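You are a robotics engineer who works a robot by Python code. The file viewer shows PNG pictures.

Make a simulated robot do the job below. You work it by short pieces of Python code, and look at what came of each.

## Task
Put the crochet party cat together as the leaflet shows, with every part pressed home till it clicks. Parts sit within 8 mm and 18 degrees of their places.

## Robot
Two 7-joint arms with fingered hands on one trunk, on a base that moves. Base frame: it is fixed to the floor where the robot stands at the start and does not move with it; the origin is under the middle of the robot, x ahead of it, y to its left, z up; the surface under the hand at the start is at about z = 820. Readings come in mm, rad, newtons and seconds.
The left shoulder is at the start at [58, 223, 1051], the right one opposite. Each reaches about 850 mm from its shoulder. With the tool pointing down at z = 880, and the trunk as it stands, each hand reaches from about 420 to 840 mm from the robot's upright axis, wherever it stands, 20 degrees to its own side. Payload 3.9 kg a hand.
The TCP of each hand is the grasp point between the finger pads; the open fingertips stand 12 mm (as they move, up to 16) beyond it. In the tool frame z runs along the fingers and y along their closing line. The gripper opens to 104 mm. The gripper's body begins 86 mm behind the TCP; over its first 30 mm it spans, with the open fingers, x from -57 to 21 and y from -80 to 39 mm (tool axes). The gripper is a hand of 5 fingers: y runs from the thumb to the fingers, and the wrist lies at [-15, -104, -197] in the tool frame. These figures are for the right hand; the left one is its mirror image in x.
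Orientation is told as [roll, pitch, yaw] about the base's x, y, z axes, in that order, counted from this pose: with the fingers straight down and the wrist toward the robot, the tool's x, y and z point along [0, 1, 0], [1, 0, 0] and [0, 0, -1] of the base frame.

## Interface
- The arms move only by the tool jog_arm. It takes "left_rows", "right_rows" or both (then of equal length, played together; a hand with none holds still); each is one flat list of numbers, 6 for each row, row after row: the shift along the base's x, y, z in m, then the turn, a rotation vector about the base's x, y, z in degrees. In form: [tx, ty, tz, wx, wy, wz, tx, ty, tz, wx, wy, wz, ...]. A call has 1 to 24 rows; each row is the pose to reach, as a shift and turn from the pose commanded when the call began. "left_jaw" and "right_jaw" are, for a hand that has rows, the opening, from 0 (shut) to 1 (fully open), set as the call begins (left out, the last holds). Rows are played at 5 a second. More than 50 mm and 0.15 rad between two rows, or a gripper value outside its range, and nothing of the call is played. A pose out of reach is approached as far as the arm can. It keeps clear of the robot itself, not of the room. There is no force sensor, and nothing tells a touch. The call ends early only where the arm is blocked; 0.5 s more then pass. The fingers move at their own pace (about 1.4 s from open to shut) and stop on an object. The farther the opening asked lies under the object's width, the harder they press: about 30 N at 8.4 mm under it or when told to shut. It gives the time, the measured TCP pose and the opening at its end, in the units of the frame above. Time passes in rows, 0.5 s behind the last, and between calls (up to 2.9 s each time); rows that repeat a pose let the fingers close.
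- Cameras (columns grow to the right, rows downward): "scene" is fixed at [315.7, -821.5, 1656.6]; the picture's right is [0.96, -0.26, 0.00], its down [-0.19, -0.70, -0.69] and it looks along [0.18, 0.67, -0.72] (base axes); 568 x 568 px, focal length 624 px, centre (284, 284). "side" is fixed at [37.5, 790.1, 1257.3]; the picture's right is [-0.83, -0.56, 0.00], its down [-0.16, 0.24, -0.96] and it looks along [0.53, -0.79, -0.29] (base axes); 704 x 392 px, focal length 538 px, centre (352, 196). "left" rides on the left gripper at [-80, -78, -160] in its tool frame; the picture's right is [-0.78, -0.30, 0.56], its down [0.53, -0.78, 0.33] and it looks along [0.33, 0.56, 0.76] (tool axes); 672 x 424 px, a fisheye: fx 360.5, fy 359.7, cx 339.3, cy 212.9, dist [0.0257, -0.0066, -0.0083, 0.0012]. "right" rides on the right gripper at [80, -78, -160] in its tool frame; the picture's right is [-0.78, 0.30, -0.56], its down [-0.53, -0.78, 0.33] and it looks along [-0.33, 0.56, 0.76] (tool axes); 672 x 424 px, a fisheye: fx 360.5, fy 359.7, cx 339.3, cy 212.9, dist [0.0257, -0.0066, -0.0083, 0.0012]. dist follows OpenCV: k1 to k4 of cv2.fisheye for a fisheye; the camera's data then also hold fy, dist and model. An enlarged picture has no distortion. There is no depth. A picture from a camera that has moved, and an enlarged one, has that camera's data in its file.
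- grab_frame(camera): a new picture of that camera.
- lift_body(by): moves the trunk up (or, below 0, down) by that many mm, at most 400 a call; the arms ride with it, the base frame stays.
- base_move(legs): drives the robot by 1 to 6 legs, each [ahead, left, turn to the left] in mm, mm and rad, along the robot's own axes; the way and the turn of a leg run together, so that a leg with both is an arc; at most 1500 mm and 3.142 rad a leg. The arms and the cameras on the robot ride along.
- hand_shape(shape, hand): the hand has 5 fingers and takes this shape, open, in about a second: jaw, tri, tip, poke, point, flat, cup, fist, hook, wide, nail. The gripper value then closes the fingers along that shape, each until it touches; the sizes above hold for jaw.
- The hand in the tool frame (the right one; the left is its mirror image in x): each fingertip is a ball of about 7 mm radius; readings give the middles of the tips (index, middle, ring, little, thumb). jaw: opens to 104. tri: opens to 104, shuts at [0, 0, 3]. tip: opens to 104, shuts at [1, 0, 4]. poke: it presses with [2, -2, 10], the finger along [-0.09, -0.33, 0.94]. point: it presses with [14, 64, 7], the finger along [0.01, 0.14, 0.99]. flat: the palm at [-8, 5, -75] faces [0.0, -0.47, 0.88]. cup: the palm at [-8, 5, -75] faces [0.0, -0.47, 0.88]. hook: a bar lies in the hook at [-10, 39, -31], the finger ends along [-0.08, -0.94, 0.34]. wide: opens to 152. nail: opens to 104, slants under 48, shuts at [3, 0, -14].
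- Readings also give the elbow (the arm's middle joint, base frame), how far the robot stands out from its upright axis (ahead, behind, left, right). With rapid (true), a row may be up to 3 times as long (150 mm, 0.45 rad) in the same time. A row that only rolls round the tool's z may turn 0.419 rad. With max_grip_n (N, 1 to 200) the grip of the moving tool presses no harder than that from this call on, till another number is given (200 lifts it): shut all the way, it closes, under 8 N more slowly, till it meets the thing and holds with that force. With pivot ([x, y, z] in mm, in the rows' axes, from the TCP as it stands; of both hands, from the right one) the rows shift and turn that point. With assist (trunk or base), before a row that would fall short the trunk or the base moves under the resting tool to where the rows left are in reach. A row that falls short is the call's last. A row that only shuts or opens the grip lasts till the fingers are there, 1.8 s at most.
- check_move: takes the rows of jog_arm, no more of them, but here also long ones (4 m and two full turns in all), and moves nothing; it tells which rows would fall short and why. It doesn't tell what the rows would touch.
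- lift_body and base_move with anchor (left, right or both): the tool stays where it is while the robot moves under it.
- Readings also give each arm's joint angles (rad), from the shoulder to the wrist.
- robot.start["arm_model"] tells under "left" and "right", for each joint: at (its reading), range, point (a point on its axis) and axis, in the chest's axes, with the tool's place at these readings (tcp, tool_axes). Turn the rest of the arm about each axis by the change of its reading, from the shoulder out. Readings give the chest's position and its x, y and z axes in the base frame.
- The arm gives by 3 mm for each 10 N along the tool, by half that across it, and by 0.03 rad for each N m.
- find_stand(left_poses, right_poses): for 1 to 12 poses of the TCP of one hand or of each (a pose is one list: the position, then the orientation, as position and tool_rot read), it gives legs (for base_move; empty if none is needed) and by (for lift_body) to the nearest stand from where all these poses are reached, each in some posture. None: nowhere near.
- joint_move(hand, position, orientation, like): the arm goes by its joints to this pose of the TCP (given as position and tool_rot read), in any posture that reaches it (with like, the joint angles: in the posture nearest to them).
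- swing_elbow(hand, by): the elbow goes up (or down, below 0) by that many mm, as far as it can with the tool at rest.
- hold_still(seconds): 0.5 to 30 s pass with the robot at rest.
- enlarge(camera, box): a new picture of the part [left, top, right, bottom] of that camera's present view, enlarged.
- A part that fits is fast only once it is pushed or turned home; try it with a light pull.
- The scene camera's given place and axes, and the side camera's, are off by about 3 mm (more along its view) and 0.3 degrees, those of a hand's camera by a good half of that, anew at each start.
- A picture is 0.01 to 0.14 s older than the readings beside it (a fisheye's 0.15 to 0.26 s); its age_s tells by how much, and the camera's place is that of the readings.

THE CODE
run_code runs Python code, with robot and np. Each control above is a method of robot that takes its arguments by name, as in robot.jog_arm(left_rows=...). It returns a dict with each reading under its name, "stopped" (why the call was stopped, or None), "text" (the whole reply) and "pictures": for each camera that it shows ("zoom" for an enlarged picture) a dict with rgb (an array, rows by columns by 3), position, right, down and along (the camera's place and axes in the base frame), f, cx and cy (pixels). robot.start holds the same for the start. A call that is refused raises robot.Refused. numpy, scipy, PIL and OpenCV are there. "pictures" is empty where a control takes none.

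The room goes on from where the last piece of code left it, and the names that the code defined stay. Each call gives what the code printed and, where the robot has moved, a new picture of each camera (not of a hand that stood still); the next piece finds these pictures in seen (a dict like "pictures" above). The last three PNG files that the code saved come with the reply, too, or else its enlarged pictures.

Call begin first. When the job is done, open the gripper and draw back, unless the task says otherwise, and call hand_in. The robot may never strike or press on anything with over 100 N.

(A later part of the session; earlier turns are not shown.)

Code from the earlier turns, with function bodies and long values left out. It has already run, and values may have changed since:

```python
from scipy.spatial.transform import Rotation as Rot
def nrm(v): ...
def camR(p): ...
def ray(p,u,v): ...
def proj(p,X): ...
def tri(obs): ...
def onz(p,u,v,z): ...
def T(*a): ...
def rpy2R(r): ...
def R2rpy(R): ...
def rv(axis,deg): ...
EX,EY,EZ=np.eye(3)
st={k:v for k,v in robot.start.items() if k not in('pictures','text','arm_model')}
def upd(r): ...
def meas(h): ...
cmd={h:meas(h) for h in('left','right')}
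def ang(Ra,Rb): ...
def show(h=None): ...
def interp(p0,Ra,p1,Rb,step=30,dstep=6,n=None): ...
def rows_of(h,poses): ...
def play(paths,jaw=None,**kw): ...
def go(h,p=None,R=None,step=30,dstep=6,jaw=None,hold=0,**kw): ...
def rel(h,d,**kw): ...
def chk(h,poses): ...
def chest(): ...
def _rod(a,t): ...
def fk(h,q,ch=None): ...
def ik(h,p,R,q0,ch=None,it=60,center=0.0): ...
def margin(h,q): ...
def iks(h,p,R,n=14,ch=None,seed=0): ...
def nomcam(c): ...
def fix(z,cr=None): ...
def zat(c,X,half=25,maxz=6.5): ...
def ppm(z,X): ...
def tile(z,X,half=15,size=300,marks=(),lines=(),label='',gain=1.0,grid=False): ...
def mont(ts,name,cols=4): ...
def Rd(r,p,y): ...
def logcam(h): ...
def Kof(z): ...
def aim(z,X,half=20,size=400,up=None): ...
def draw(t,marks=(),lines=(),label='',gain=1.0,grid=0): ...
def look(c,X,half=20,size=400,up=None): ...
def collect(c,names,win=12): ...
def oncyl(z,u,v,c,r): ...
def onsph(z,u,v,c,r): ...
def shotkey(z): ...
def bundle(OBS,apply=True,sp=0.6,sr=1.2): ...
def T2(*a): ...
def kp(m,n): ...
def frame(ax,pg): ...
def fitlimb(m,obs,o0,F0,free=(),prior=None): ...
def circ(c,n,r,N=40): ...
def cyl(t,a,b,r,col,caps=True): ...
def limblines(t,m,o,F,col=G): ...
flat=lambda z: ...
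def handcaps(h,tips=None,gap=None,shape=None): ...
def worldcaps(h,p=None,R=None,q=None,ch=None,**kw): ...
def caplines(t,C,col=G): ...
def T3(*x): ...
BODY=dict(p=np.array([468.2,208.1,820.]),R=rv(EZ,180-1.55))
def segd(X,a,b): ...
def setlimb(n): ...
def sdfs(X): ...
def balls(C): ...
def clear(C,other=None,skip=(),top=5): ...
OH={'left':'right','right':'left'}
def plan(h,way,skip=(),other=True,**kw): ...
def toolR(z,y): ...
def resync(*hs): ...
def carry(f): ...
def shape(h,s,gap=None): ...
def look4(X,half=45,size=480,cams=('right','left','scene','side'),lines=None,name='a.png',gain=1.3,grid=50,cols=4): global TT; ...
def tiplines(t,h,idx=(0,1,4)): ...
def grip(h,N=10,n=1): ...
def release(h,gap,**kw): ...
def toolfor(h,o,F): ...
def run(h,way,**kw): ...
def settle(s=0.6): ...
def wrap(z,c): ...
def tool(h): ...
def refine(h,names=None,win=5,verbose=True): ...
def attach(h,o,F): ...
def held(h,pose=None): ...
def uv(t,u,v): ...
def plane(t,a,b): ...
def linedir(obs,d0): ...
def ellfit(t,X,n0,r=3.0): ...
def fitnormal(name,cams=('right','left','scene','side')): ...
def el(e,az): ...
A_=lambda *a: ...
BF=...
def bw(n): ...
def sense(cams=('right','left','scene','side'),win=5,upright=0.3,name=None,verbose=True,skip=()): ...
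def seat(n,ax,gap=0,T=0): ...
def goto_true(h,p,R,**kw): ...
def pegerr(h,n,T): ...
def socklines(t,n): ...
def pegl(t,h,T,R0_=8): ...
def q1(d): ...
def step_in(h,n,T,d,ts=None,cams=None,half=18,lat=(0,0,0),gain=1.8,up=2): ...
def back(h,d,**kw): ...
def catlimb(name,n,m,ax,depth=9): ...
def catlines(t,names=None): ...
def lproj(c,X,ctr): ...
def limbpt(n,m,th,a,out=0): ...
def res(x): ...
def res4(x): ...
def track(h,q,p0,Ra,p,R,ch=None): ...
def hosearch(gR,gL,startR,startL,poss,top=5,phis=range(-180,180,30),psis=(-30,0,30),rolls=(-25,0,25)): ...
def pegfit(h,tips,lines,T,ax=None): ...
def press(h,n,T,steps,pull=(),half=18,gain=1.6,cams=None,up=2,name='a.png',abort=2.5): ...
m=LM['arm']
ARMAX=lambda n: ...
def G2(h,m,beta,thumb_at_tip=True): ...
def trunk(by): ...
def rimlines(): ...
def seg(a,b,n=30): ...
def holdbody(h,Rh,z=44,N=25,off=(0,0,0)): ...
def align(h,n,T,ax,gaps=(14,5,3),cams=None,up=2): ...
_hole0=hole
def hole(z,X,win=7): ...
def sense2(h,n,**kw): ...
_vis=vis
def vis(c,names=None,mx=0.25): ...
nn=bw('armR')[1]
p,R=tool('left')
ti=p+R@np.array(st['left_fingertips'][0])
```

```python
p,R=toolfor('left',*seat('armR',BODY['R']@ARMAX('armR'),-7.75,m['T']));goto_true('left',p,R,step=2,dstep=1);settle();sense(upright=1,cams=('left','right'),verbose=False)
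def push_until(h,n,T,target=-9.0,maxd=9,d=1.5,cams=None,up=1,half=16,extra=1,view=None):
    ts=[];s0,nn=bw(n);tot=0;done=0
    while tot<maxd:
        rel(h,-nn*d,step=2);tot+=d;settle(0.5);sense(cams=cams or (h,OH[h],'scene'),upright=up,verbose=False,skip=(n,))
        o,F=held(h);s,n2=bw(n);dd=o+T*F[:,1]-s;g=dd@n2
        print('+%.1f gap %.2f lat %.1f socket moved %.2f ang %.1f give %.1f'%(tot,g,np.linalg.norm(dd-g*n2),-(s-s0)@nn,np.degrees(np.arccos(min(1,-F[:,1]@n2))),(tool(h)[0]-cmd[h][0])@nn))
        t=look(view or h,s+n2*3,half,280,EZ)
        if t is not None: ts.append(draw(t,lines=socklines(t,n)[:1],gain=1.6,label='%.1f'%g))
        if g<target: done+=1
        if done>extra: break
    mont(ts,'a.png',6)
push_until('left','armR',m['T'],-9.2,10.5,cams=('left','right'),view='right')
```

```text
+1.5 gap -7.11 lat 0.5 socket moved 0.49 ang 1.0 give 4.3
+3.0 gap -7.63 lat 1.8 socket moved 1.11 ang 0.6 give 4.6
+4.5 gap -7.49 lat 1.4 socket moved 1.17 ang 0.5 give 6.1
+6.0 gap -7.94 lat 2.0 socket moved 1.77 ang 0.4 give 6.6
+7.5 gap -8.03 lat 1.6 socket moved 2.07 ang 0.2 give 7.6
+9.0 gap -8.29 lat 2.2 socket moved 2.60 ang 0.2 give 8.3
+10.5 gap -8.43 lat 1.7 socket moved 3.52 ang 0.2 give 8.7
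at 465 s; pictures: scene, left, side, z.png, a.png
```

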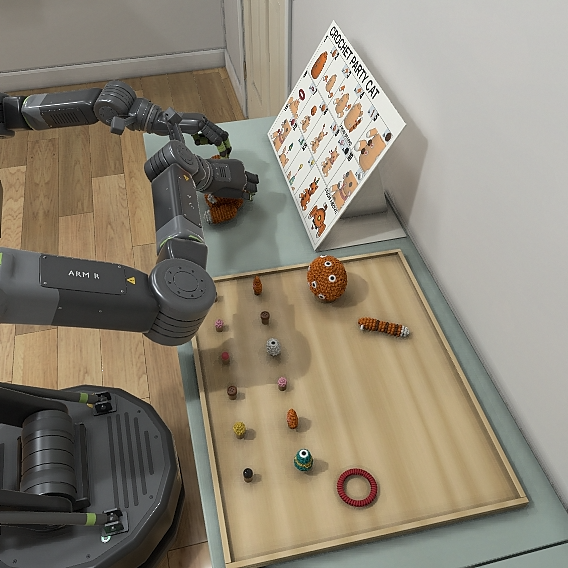

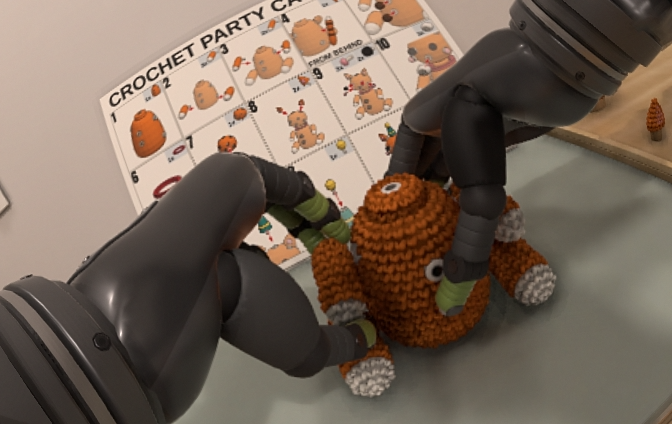

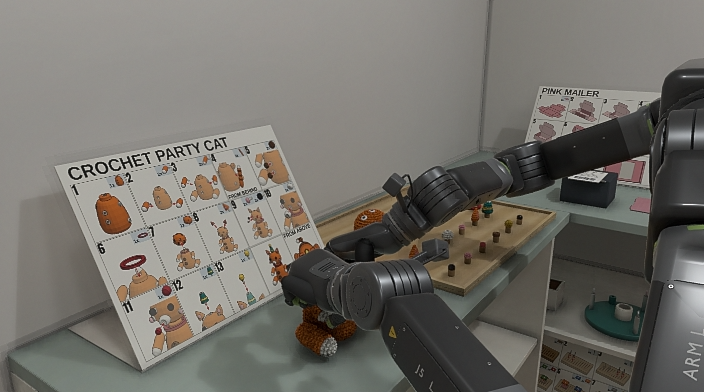

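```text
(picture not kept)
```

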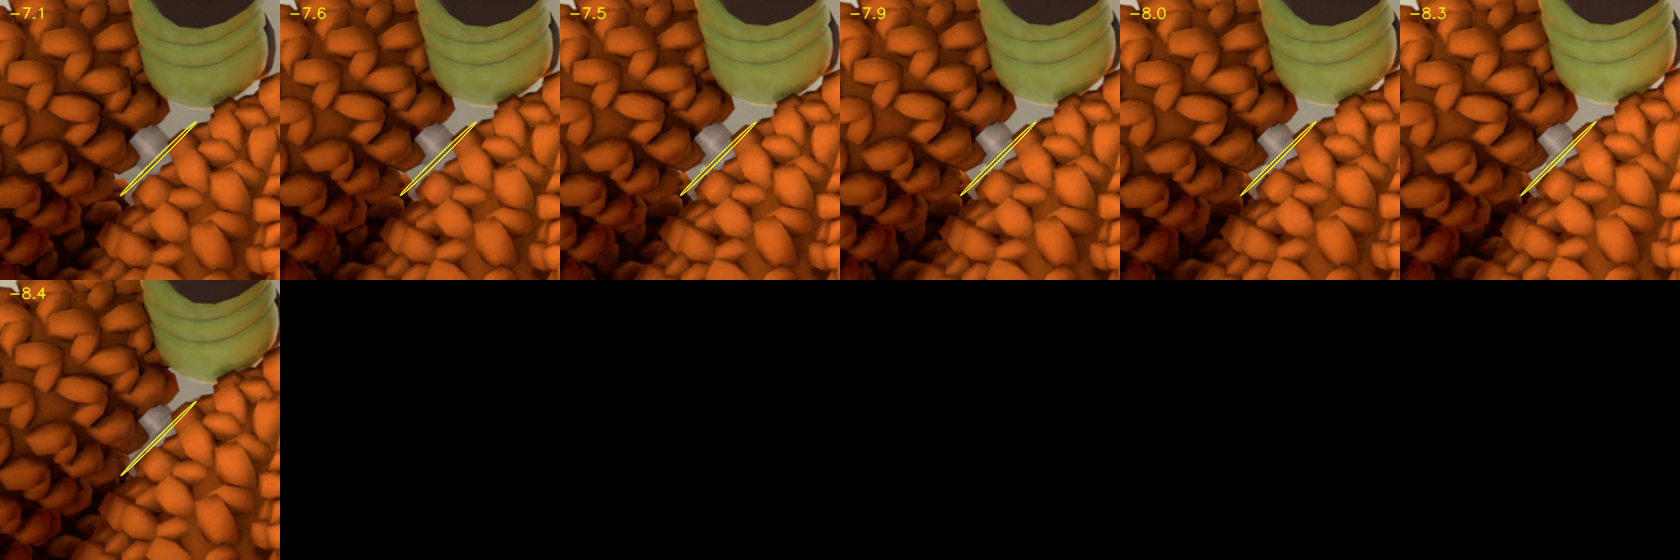

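```python
print('loaded',st['left_fingertips'])
def fingerview():
    p,R=tool('left');ti=p+R@np.array(st['left_fingertips'][0]);Y_=(ti-BODY['p'])@BODY['R'];print('index in body',Y_,'radius',np.hypot(*Y_[:2]))
    return [draw(look(c,ti-bw('armR')[1]*5,16,440,EZ),gain=1.7,label=c) for c in('left','right')]
ts=fingerview()
rel('left',bw('armR')[1]*13,step=2);settle();sense(upright=1,cams=('left','right'),name='b.png');pegerr('left','armR',m['T']);print('unloaded',st['left_fingertips'])
ts+=fingerview();mont(ts,'a.png',4)
```

```text
loaded [[-6.6, 28.7, 4.6], [8.3, 30.2, 4.3], [24.1, -4.3, -64.1], [36.7, -4.6, -69.4], [0.0, -31.4, 3.4]]
index in body [ -9.68 -38.54  83.81] radius 39.73565493233455
seen left:neck right:neck right:btnU +0 static
body [470.28 206.45 820.08] rpy [  0.02   1.07 179.9 ] moved [ 1.35  4.09 -0.66 -0.04 -1.07  1.37] {'left': [0.54, 1.35, -0.11], 'right': [1.34, -2.05, 1.82]}
gap -6.88 lateral [ 0.58  0.13 -0.33] angle 2.8 ax in body [ 0.87 -0.22 -0.45]
unloaded [[-9.1, 29.1, 4.3], [9.8, 29.9, 4.9], [24.1, -4.3, -64.1], [36.7, -4.6, -69.4], [0.0, -31.1, 2.8]]
index in body [ -9.01 -37.65  84.42] radius 38.70971517884434
at 468 s; pictures: scene, left, side, b.png, a.png
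```

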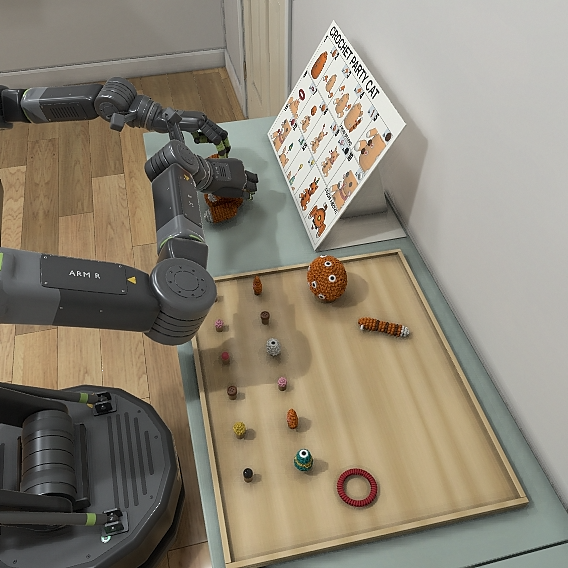

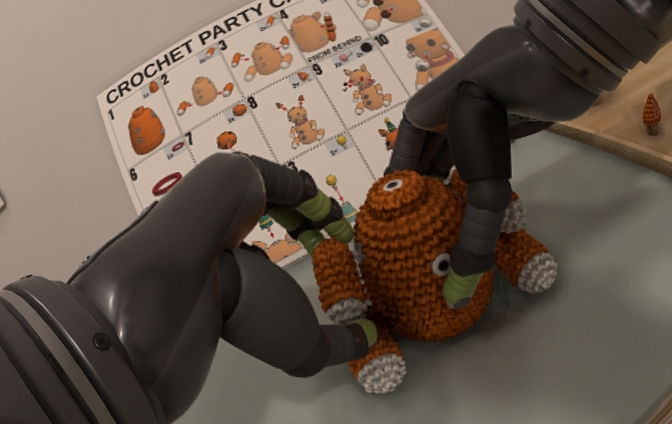

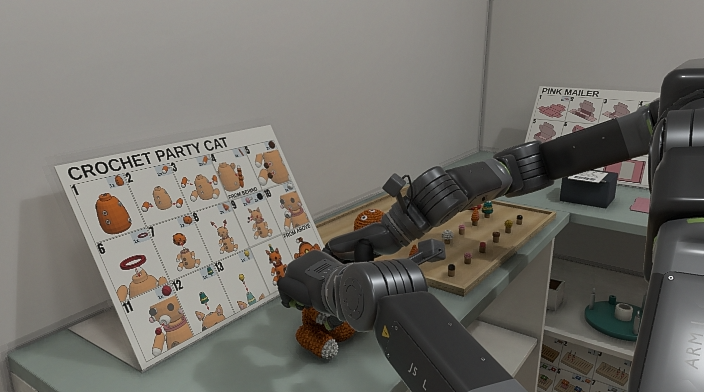

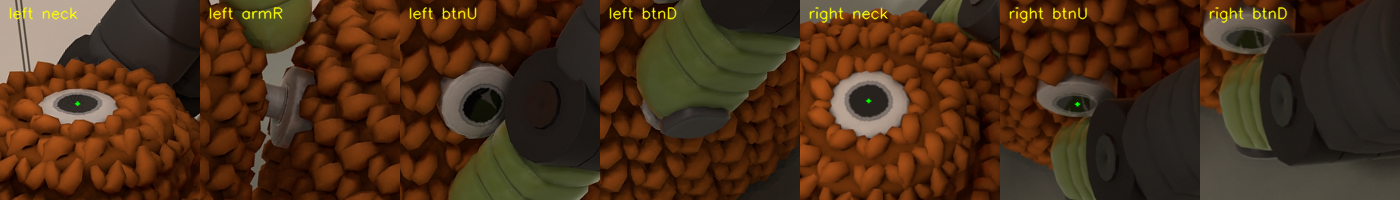

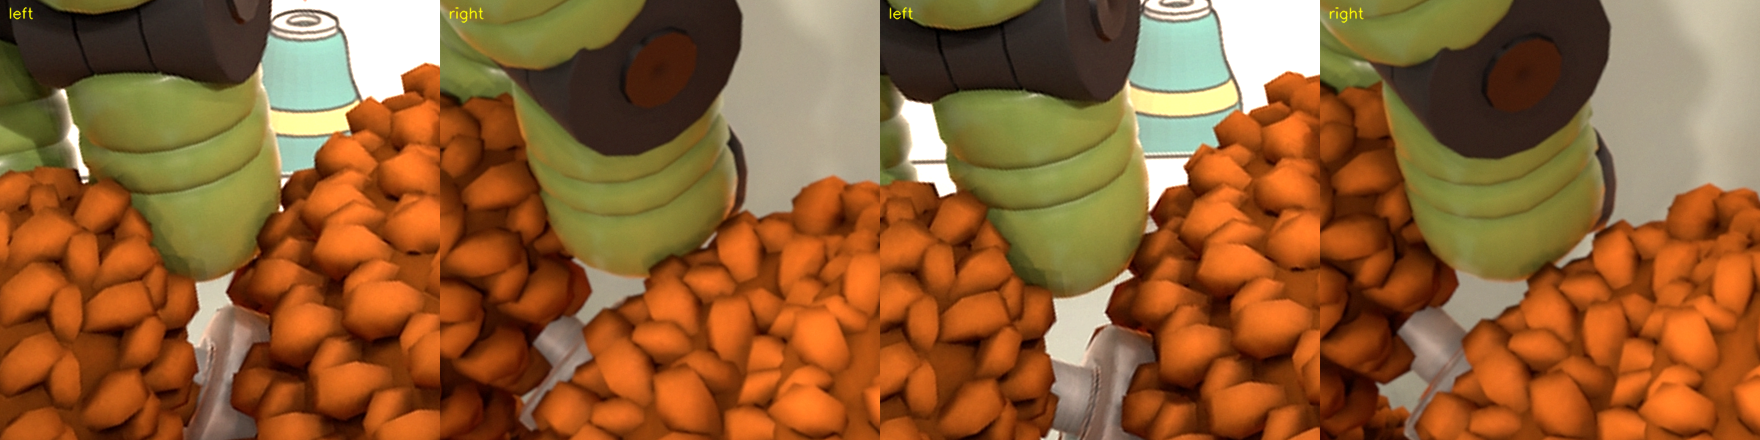

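```python
o,F=held('left');p0,Ra=tool('left')
def about(p,R,c,axis,deg): Q=rv(axis,deg);return c+Q@(p-c),Q@R
for dg in(-35,35):
    p,R=about(p0,Ra,o,F[:,0],dg);print(dg,np.degrees(np.arcsin(R[:,2]@F[:,1])),np.degrees(R2rpy(R)),clear(worldcaps('left',p-bw('armR')[1]*2,R),worldcaps('right'),top=4))
sg=-1 if about(p0,Ra,o,F[:,0],-35)[1][:,2]@F[:,1]>Ra[:,2]@F[:,1] else 1
pc,Rc=cmd['left'];cc=o+(pc-p0)
ps=[about(pc,Rc,cc,F[:,0],sg*d) for d in np.arange(2.5,35.1,2.5)];print(chk('left',ps).split('\n')[0])
rel('left',-bw('armR')[1]*0.8);grip('left',3)
pc,Rc=cmd['left'];cc=o+(pc-p0);ps=[about(pc,Rc,cc,F[:,0],sg*d) for d in np.arange(2.5,35.1,2.5)]
play({'left':ps[:6]});settle();sense(upright=1,cams=('left','right'));print(st['left_fingertips'])
look4(bw('armR')[0]+F[:,0]*12+bw('armR')[1]*8,36,450,lines=lambda t:limblines(t,m,o,F),gain=1.5);
```

```text
-35 3.6365553215188413 [ 19.04 -30.83 -12.07] [(-1.9, 'body', 't0'), (11.0, 'cat_legR', 't4'), (36.2, 'OTHER', 'th'), (44.6, 'table', 't4')]
35 73.4525962411637 [-51.84 -26.8   -9.98] [(3.9, 'body', 't0'), (13.3, 'cat_legR', 't4'), (38.6, 'OTHER', 't4'), (46.7, 'table', 't4')]
every row is in reach
left gap 45.4 [[-9.3, 29.3, 4.2], [9.5, 30.5, 3.8], [25.2, -4.6, -64.5], [36.6, -7.4, -69.6], [-0.7, -33.2, 3.6]]
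seen left:neck left:btnU right:neck right:btnU +1 static
body [469.51 205.76 820.3 ] rpy [ -0.01   0.69 179.06] moved [-0.78 -0.69  0.22  0.03  0.39 -0.84] {'left': [1.57, 1.43, -0.79], 'right': [1.02, -2.47, 2.44]}
[[-9.3, 29.3, 4.2], [8.9, 31.1, 3.8], [25.1, -5.4, -62.8], [36.1, -6.7, -67.1], [-0.7, -33.2, 3.6]]
at 472 s; pictures: scene, left, side, z.png, a.png
```

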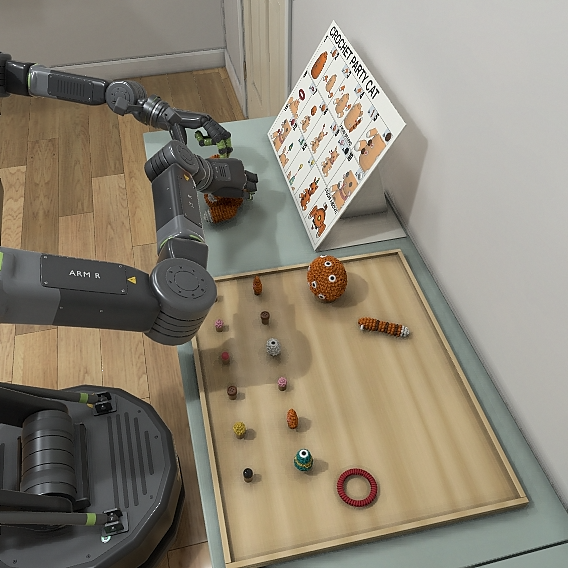

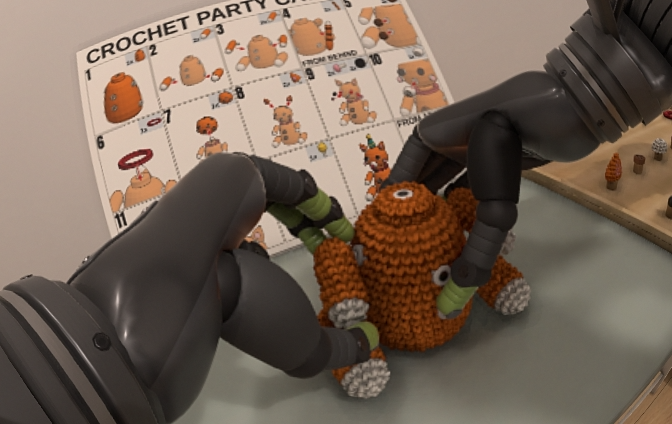

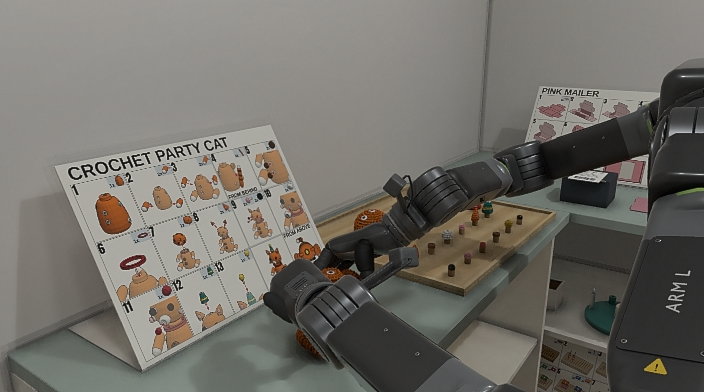

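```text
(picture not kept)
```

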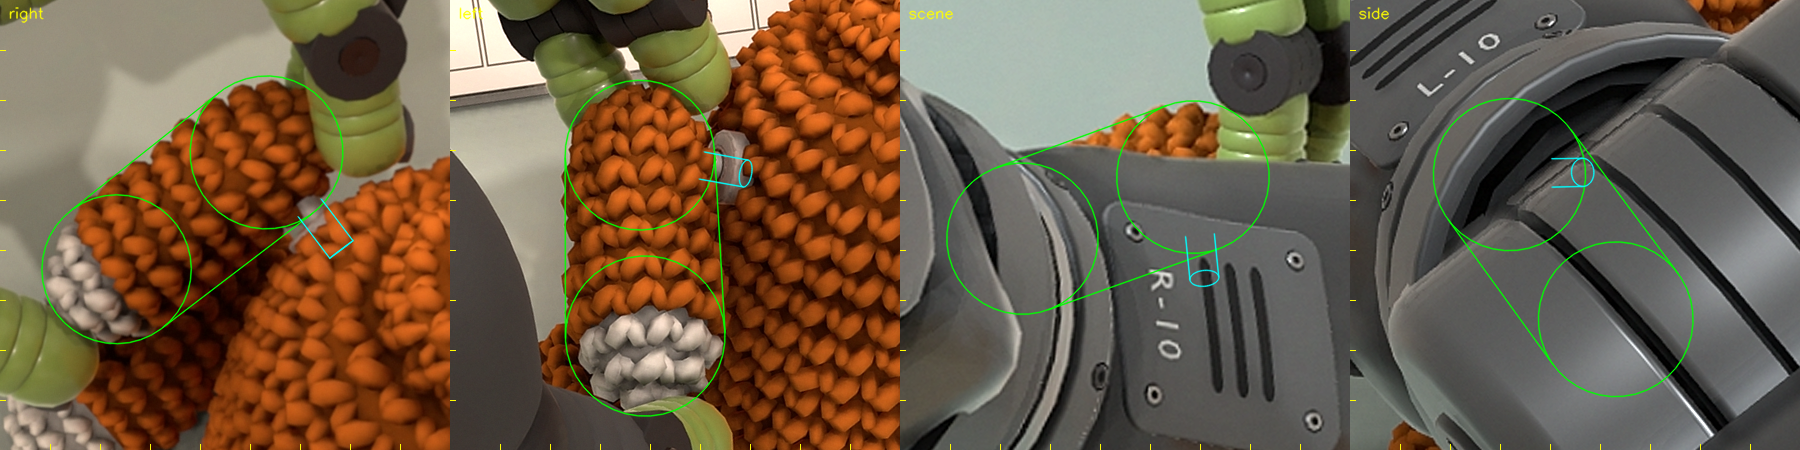

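```python
play({'left':ps[6:]});settle();grip('left',22);settle();sense(upright=1,cams=('left','right'));print(st['left_elbow'],clear(worldcaps('left'),worldcaps('right')))
s_,nn=bw('armR');o,F=seat('armR',BODY['R']@ARMAX('armR'),-6.8,m['T']);attach('left',o,F)
look4(bw('armR')[0]+F[:,0]*12+bw('armR')[1]*8,36,450,cams=('right','left'),lines=lambda t:limblines(t,m,o,F),gain=1.5,name='b.png');
push_until('left','armR',m['T'],-8.8,9,cams=('left','right'),view='right')
```

```text
left gap 41.2 [[-9.0, 27.8, 4.4], [9.8, 28.6, 3.9], [25.8, -3.9, -64.7], [37.2, -4.8, -69.9], [-0.8, -31.1, 2.9]]
seen left:btnU right:neck +1 static
body [469.54 206.98 820.21] rpy [  0.     0.03 178.74] moved [ 0.04  1.22 -0.09  0.    0.65 -0.32] {'left': [2.26, 0.86, -1.16], 'right': [1.99, -1.42, 1.53]}
[43.8, 476.9, 942.4] [(3.5, 'body', 't0'), (13.5, 'cat_legR', 't4'), (38.1, 'OTHER', 't4'), (47.6, 'table', 't4'), (65.4, 'cat_armL', 't0')]
+1.5 gap -6.93 lat 0.2 socket moved 0.26 ang 0.2 give 1.5
+3.0 gap -6.89 lat 0.6 socket moved 1.06 ang 1.5 give 2.2
+4.5 gap -6.97 lat 0.7 socket moved 1.18 ang 1.5 give 3.5
+6.0 gap -6.71 lat 0.9 socket moved 2.09 ang 2.3 give 4.3
+7.5 gap -7.00 lat 0.8 socket moved 2.76 ang 2.4 give 4.8
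+9.0 gap -7.13 lat 1.2 socket moved 3.02 ang 1.5 give 5.9
at 482 s; pictures: scene, left, side, b.png, z.png, a.png
```

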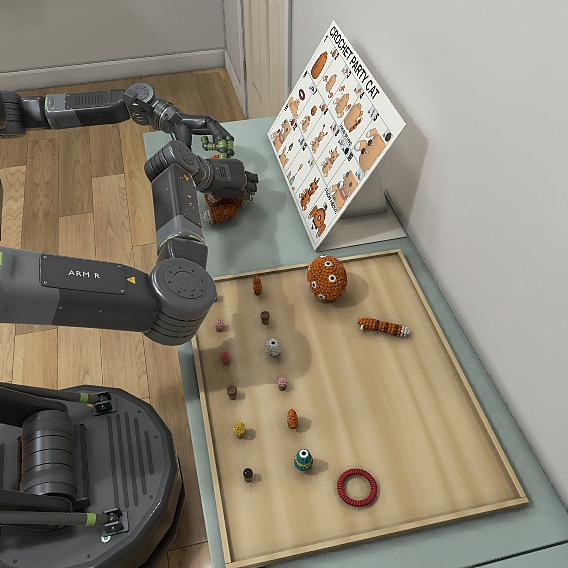

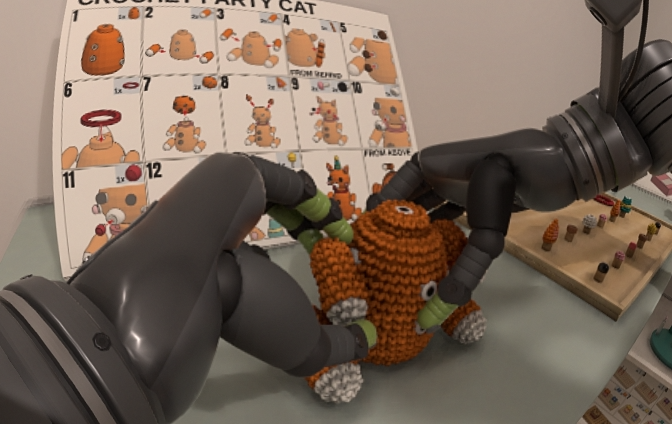

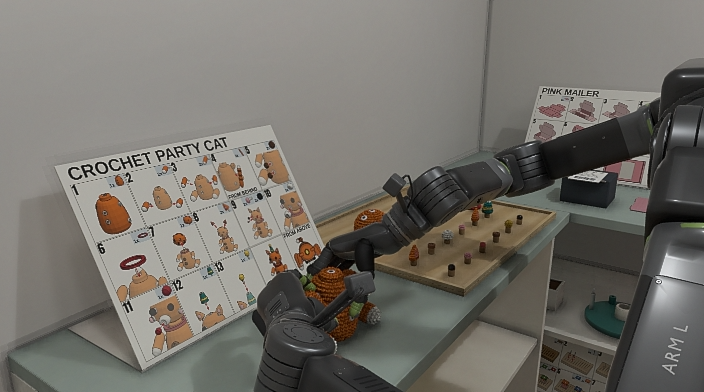

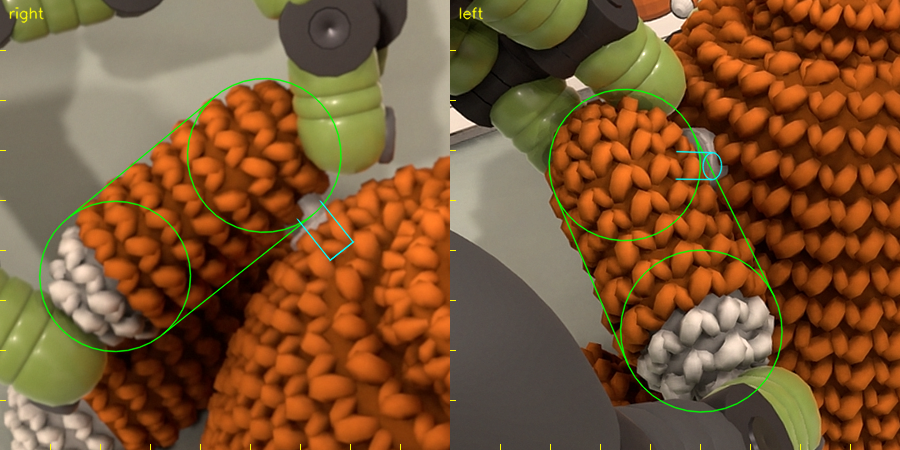

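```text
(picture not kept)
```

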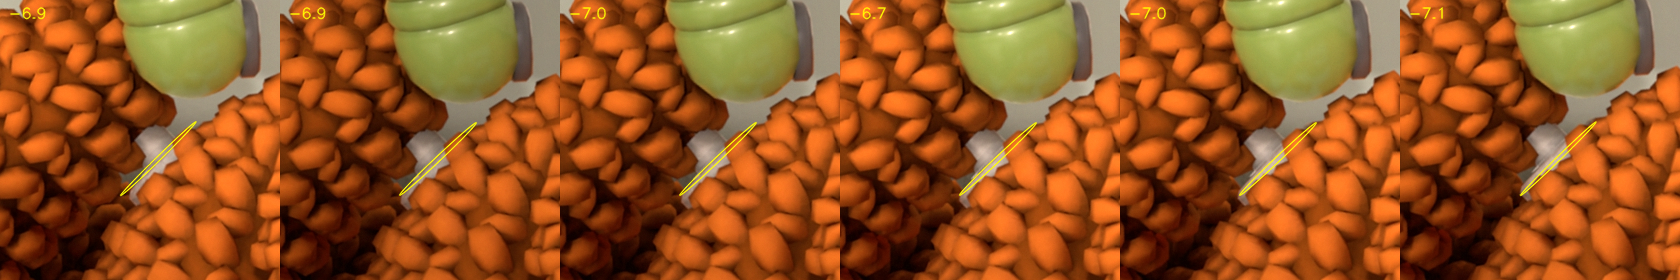

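```python
nn=bw('armR')[1];rel('left',nn*9,step=2);rel('left',nn*10,step=2.5);settle();sense(upright=1);pegerr('left','armR',m['T'])
look4(bw('armR')[0]+nn*6,20,450,cams=('right','left'),lines=lambda t:socklines(t,'armR')+pegl(t,'left',m['T']),gain=1.6,name='b.png');
rel('left',nn*25+[0,10,25],step=10);settle();sense(upright=1,name='c.png');o,F=held('left')
look4(o+F[:,1]*13,17,480,lines=lambda t:pegl(t,'left',m['T']),name='a.png');
```

```text
seen right:neck left:neck left:btnU side:neck side:btnU +2 static
body [469.64 207.48 820.56] rpy [  0.02   0.24 177.96] moved [-0.15  3.8   0.17 -0.02 -0.23  0.09] {'right': [2.23, -1.07, 1.81], 'left': [1.53, 0.6, -0.88]}
gap 2.44 lateral [-0.8  -0.08  0.27] angle 0.6 ax in body [ 0.88 -0.16 -0.45]
seen right:neck right:btnU left:neck left:armR left:btnU side:armR side:btnU +0 static
body [470.8  207.74 820.23] rpy [ -0.27   0.72 179.26] moved [ 1.17  0.26 -0.33  0.27 -0.49  1.3 ] {'right': [2.04, -1.53, 2.11], 'left': [2.17, 1.2, -1.54]}
at 488 s; pictures: scene, left, side, b.png, c.png, a.png
```

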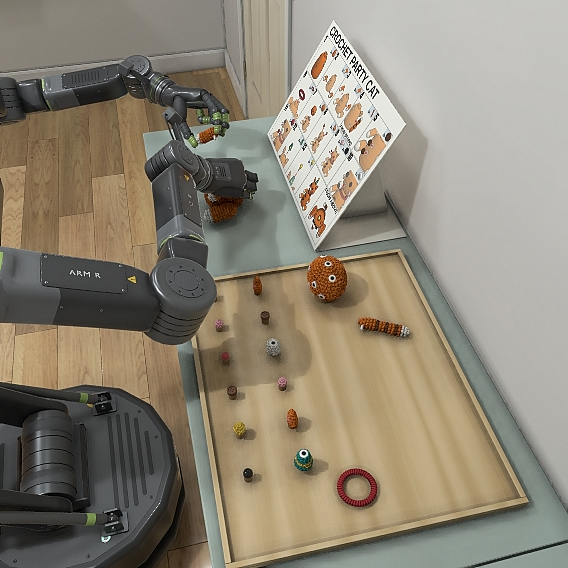

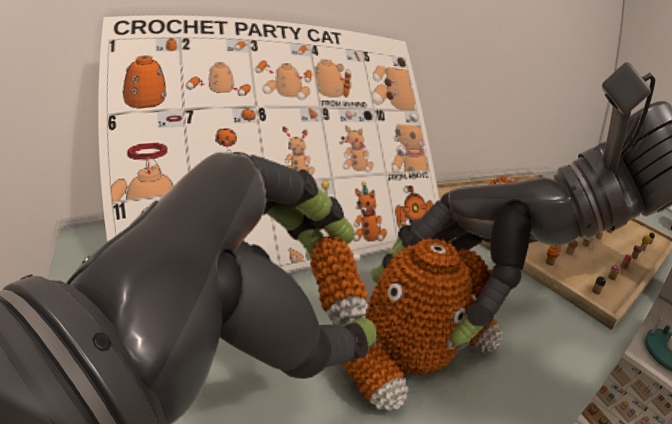

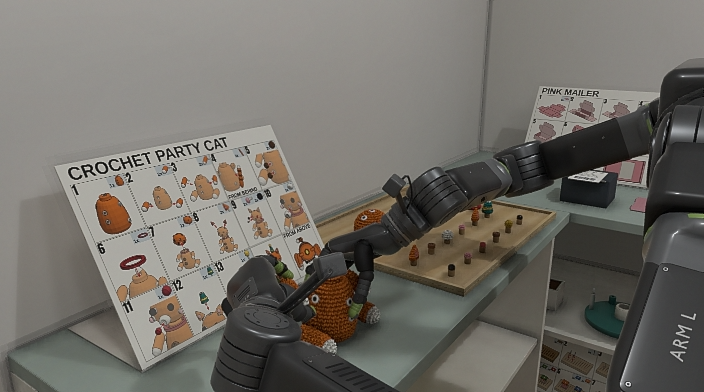

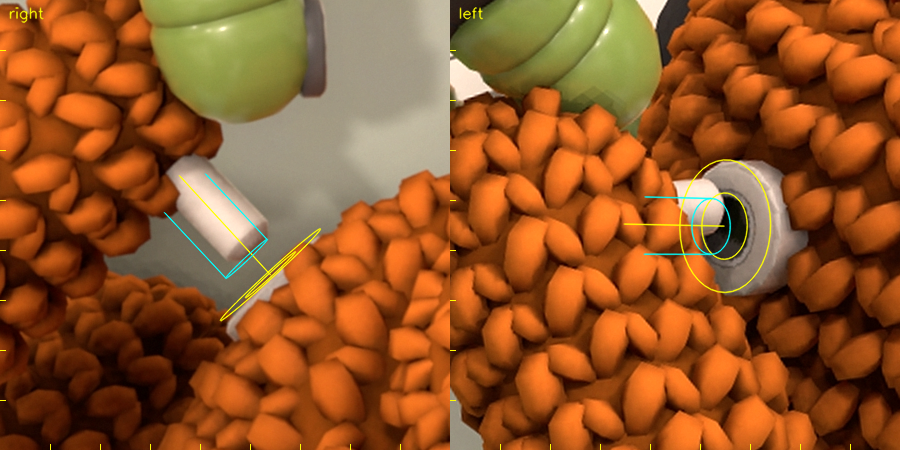

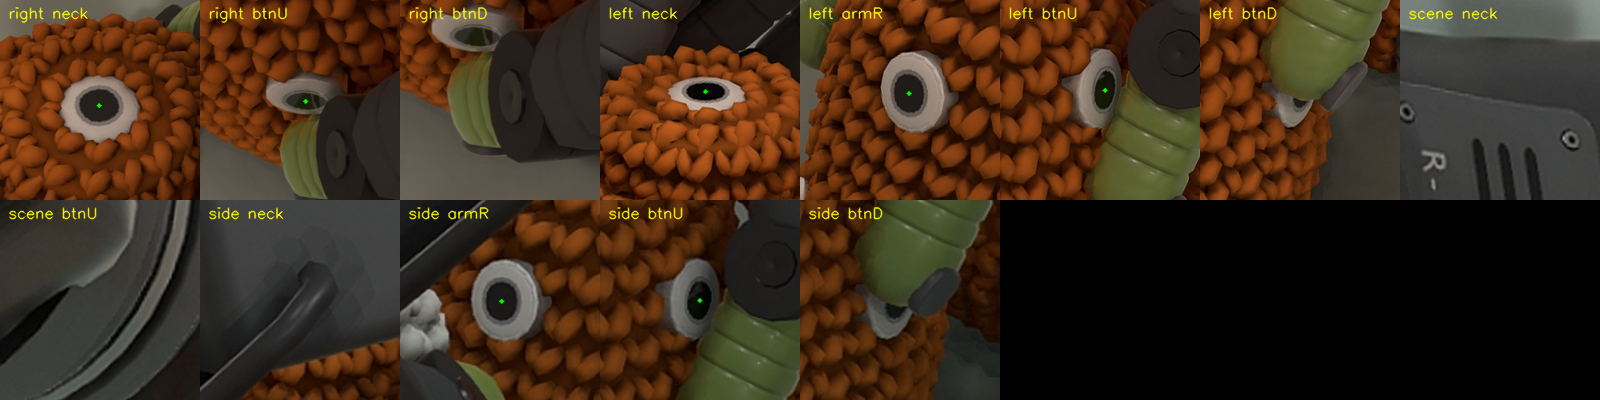

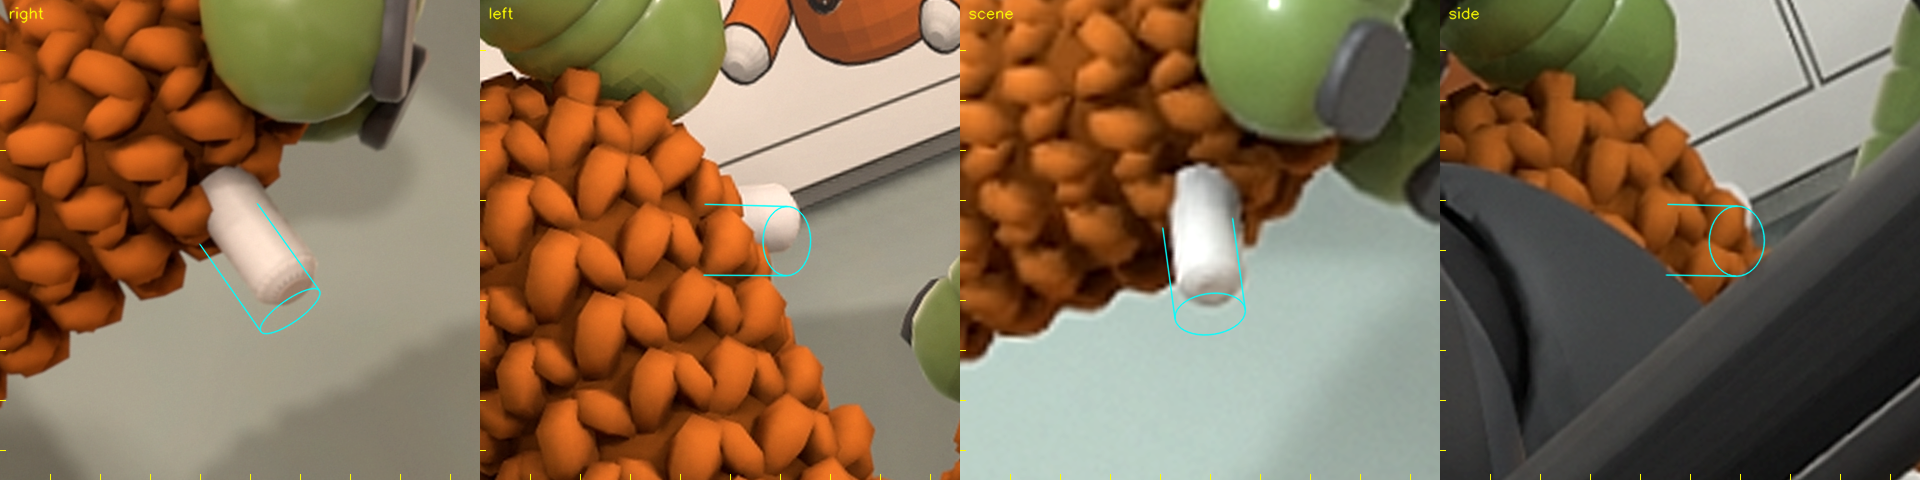

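```python
pegfit('left',{'right':(295,289),'left':(780,217),'scene':(1208,289)},{'right':((238,200),(287,277)),'scene':((1203,200),(1207,275)),'left':((735,220),(778,217))},m['T'])
n_=fitnormal('armR');print(BODY['R'].T@n_)
o,F=held('left');look4(o+F[:,0]*15,38,480,lines=lambda t:limblines(t,m,o,F));
```

```text
tip [471.6  279.28 929.83] res {'right': np.float64(0.27), 'left': np.float64(0.22), 'scene': np.float64(0.33)}
dir [-0.11 -0.96 -0.25] res deg [-1.09  0.75  0.49]
change: tip [0.36 0.35 1.98] dir 8.1 ax.pg 1.4
armR 2 n [0.01 0.92 0.38] elev 22.4 az 89.6 r 3.62 rms 0.06
[ 0.   -0.93  0.38]
at 488 s; pictures: a.png
```

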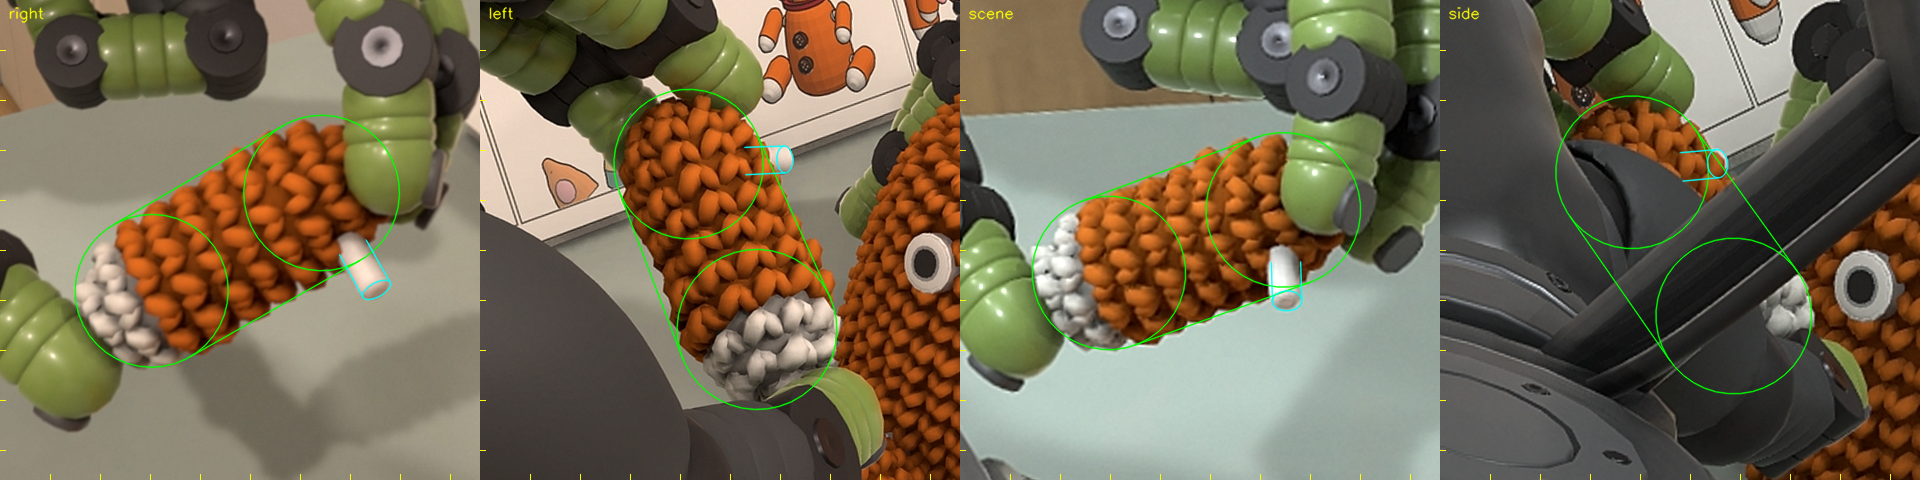

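```python
BF['armR']=(BF['armR'][0],el(22.3,-90))
align('left','armR',m['T'],ARMAX('armR'),(22,10,3.5),cams=('left','right','side'),up=1);print(st['left_elbow'],clear(worldcaps('left'),worldcaps('right')))
look4(bw('armR')[0]+bw('armR')[1]*5,20,450,cams=('right','left'),lines=lambda t:socklines(t,'armR')+pegl(t,'left',m['T']),gain=1.6,name='b.png');
```

```text
gap 22.96 lateral [-1.63 -0.61  1.61] angle 0.8 ax in body [ 0.88 -0.18 -0.45]
gap 9.66 lateral [-0.33 -0.3   0.75] angle 0.1 ax in body [ 0.87 -0.19 -0.46]
gap 3.50 lateral [-0.11  0.21 -0.5 ] angle 0.3 ax in body [ 0.87 -0.19 -0.45]
[29.6, 497.5, 965.7] [(12.1, 'body', 't0'), (17.2, 'cat_legR', 't4'), (45.2, 'OTHER', 't4'), (51.0, 'table', 't4'), (73.8, 'cat_armL', 't0')]
at 492 s; pictures: scene, left, side, z.png, b.png
```

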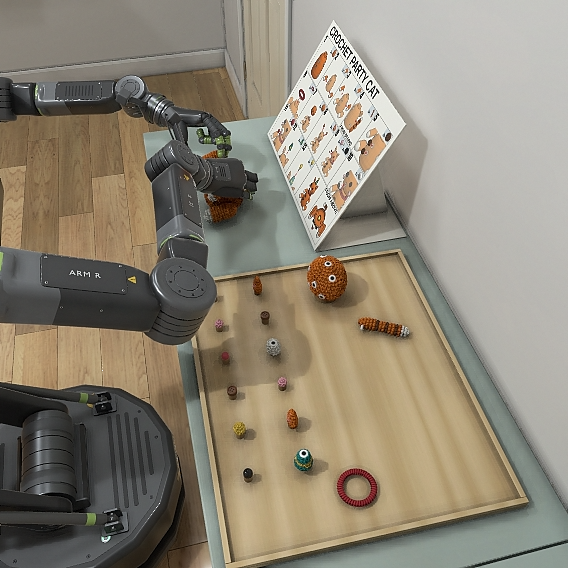

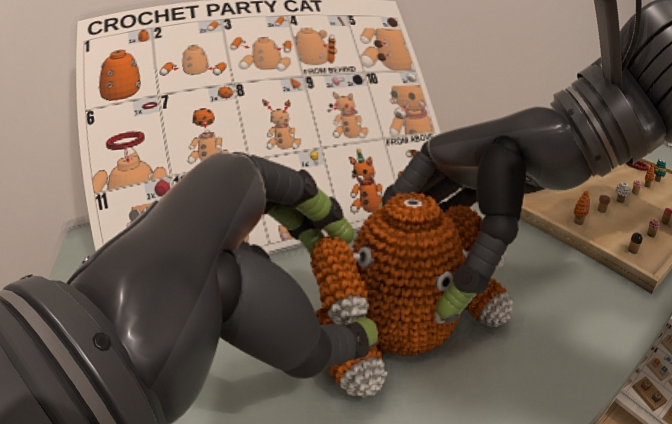

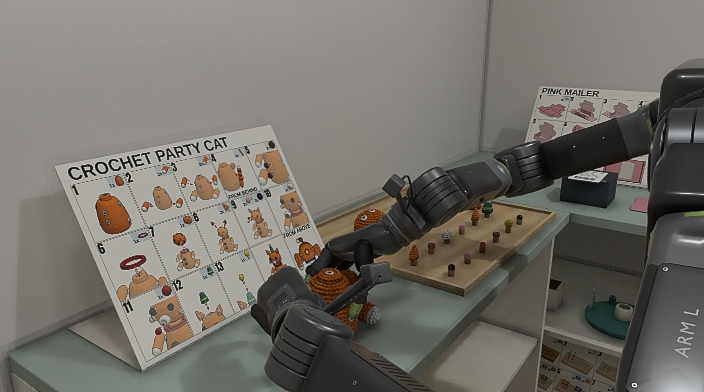

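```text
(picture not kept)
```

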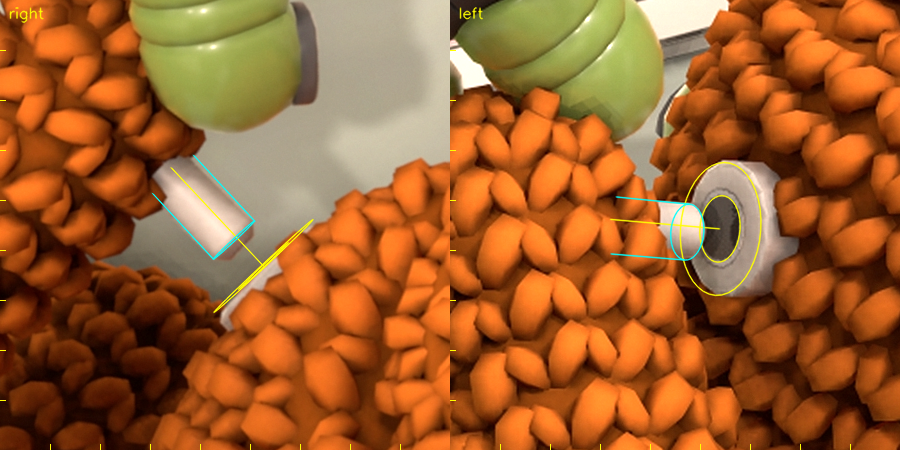

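```python
nn=bw('armR')[1];rel('left',-nn*4+[0,-0.1,0.3],step=2);rel('left',-nn*4,step=2)
push_until('left','armR',m['T'],-9.0,13.5,cams=('left','right'),view='right')
```

```text
+1.5 gap -4.27 lat 0.3 socket moved 0.26 ang 0.1 give 2.0
+3.0 gap -4.22 lat 0.4 socket moved 0.74 ang 0.5 give 3.0
+4.5 gap -5.39 lat 0.5 socket moved 0.68 ang 1.3 give 3.4
+6.0 gap -5.50 lat 1.4 socket moved 0.53 ang 1.8 give 4.8
+7.5 gap -5.20 lat 0.2 socket moved 1.30 ang 2.1 give 5.9
+9.0 gap -4.37 lat 0.8 socket moved 2.54 ang 2.6 give 6.9
+10.5 gap -4.95 lat 0.8 socket moved 2.68 ang 2.2 give 7.6
+12.0 gap -4.74 lat 0.4 socket moved 3.50 ang 3.3 give 8.5
+13.5 gap -5.62 lat 0.3 socket moved 3.65 ang 3.1 give 8.9
at 503 s; pictures: scene, left, side, z.png, a.png
```

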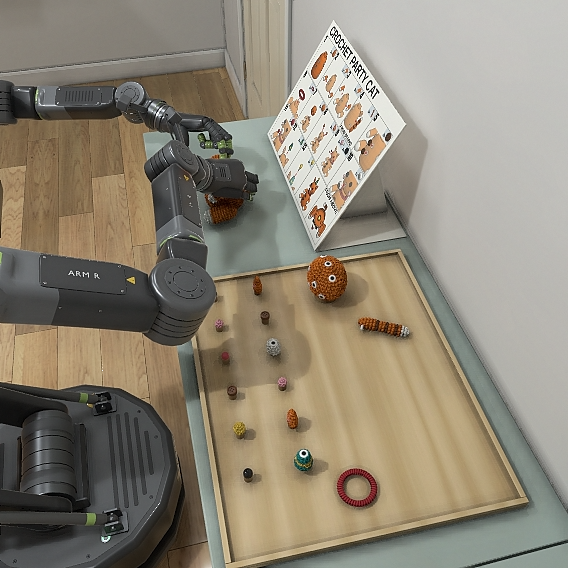

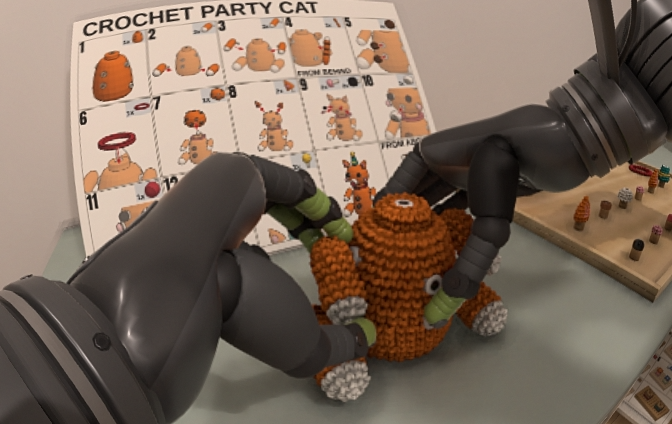

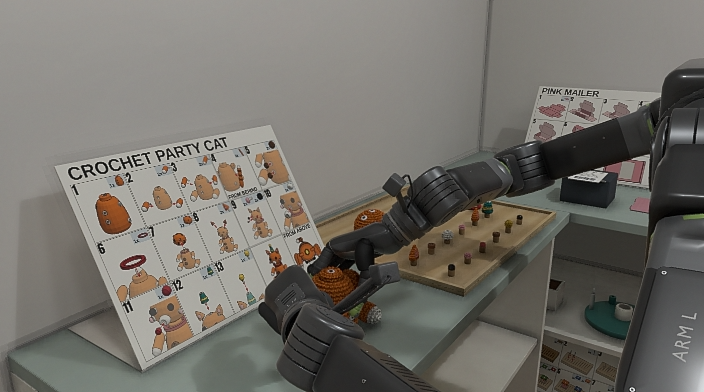

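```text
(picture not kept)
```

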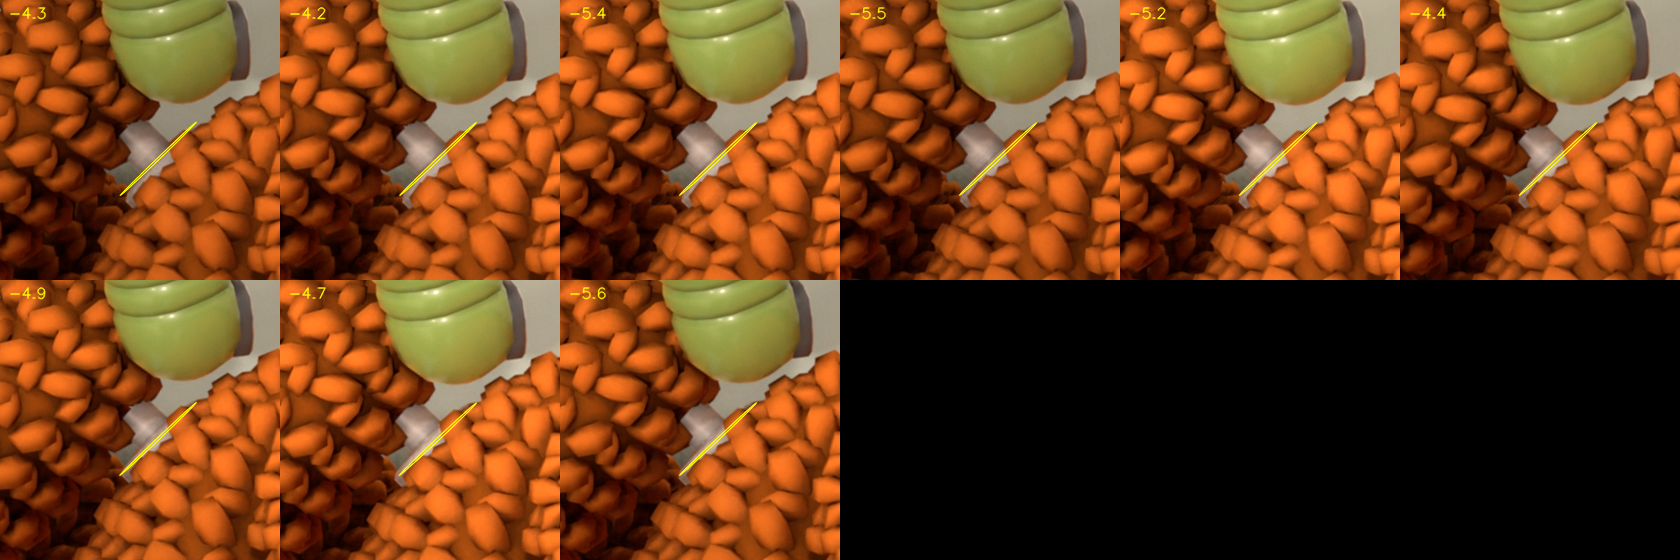

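```python
print(st['left_fingertips'],st['right_fingertips']);show()
C=worldcaps('left',*tool('left'),st['left_joint angles'])
for c in C:
    r=clear([c],worldcaps('right'),top=2)
    if r[0][0]<25: print(c[3],r)
look4(bw('armR')[0]+[-10,15,-10],75,640,gain=1.6,cols=2);
rel('left',nn*12,step=2);settle();print(st['left_fingertips'])
```

```text
[[-8.5, 28.7, 4.3], [8.5, 28.3, 4.0], [25.8, -3.9, -64.7], [37.3, -5.5, -70.6], [-0.1, -30.7, 1.9]] [[5.5, 48.1, 6.2], [-11.5, 46.5, 5.3], [-27.1, 46.2, 0.1], [-43.0, 46.1, -14.3], [-0.6, -41.0, 2.1]]
left p [456.7 254.  891.5] err [3.83 7.63 5.45] rerr [-0.67 -1.05  0.57] gap 40.4 q [-0.03  0.98 -0.08  1.89  1.98 -0.51 -0.4 ]
right p [468.2 203.2 872.3] err [ 1.   -3.78  2.51] rerr [ 0.12  0.21 -0.9 ] gap 76.0 q [ 1.18  0.07 -1.47  1.61  0.43 -1.1   1.88]
f0 [(18.1, 'body', 'f0'), (51.4, 'OTHER', 'f0')]
t0 [(3.4, 'body', 't0'), (41.9, 'cat_legR', 't0')]
f1 [(24.2, 'body', 'f1'), (44.3, 'cat_legR', 'f1')]
t1 [(11.2, 'body', 't1'), (30.5, 'cat_legR', 't1')]
th [(24.2, 'cat_legR', 'th'), (37.0, 'body', 'th')]
t4 [(12.5, 'cat_legR', 't4'), (20.3, 'body', 't4')]
[[-8.9, 28.1, 4.2], [8.5, 28.3, 4.0], [25.8, -3.9, -64.7], [37.3, -5.5, -70.6], [-0.1, -30.7, 1.9]]
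at 506 s; pictures: scene, left, side, a.png
```

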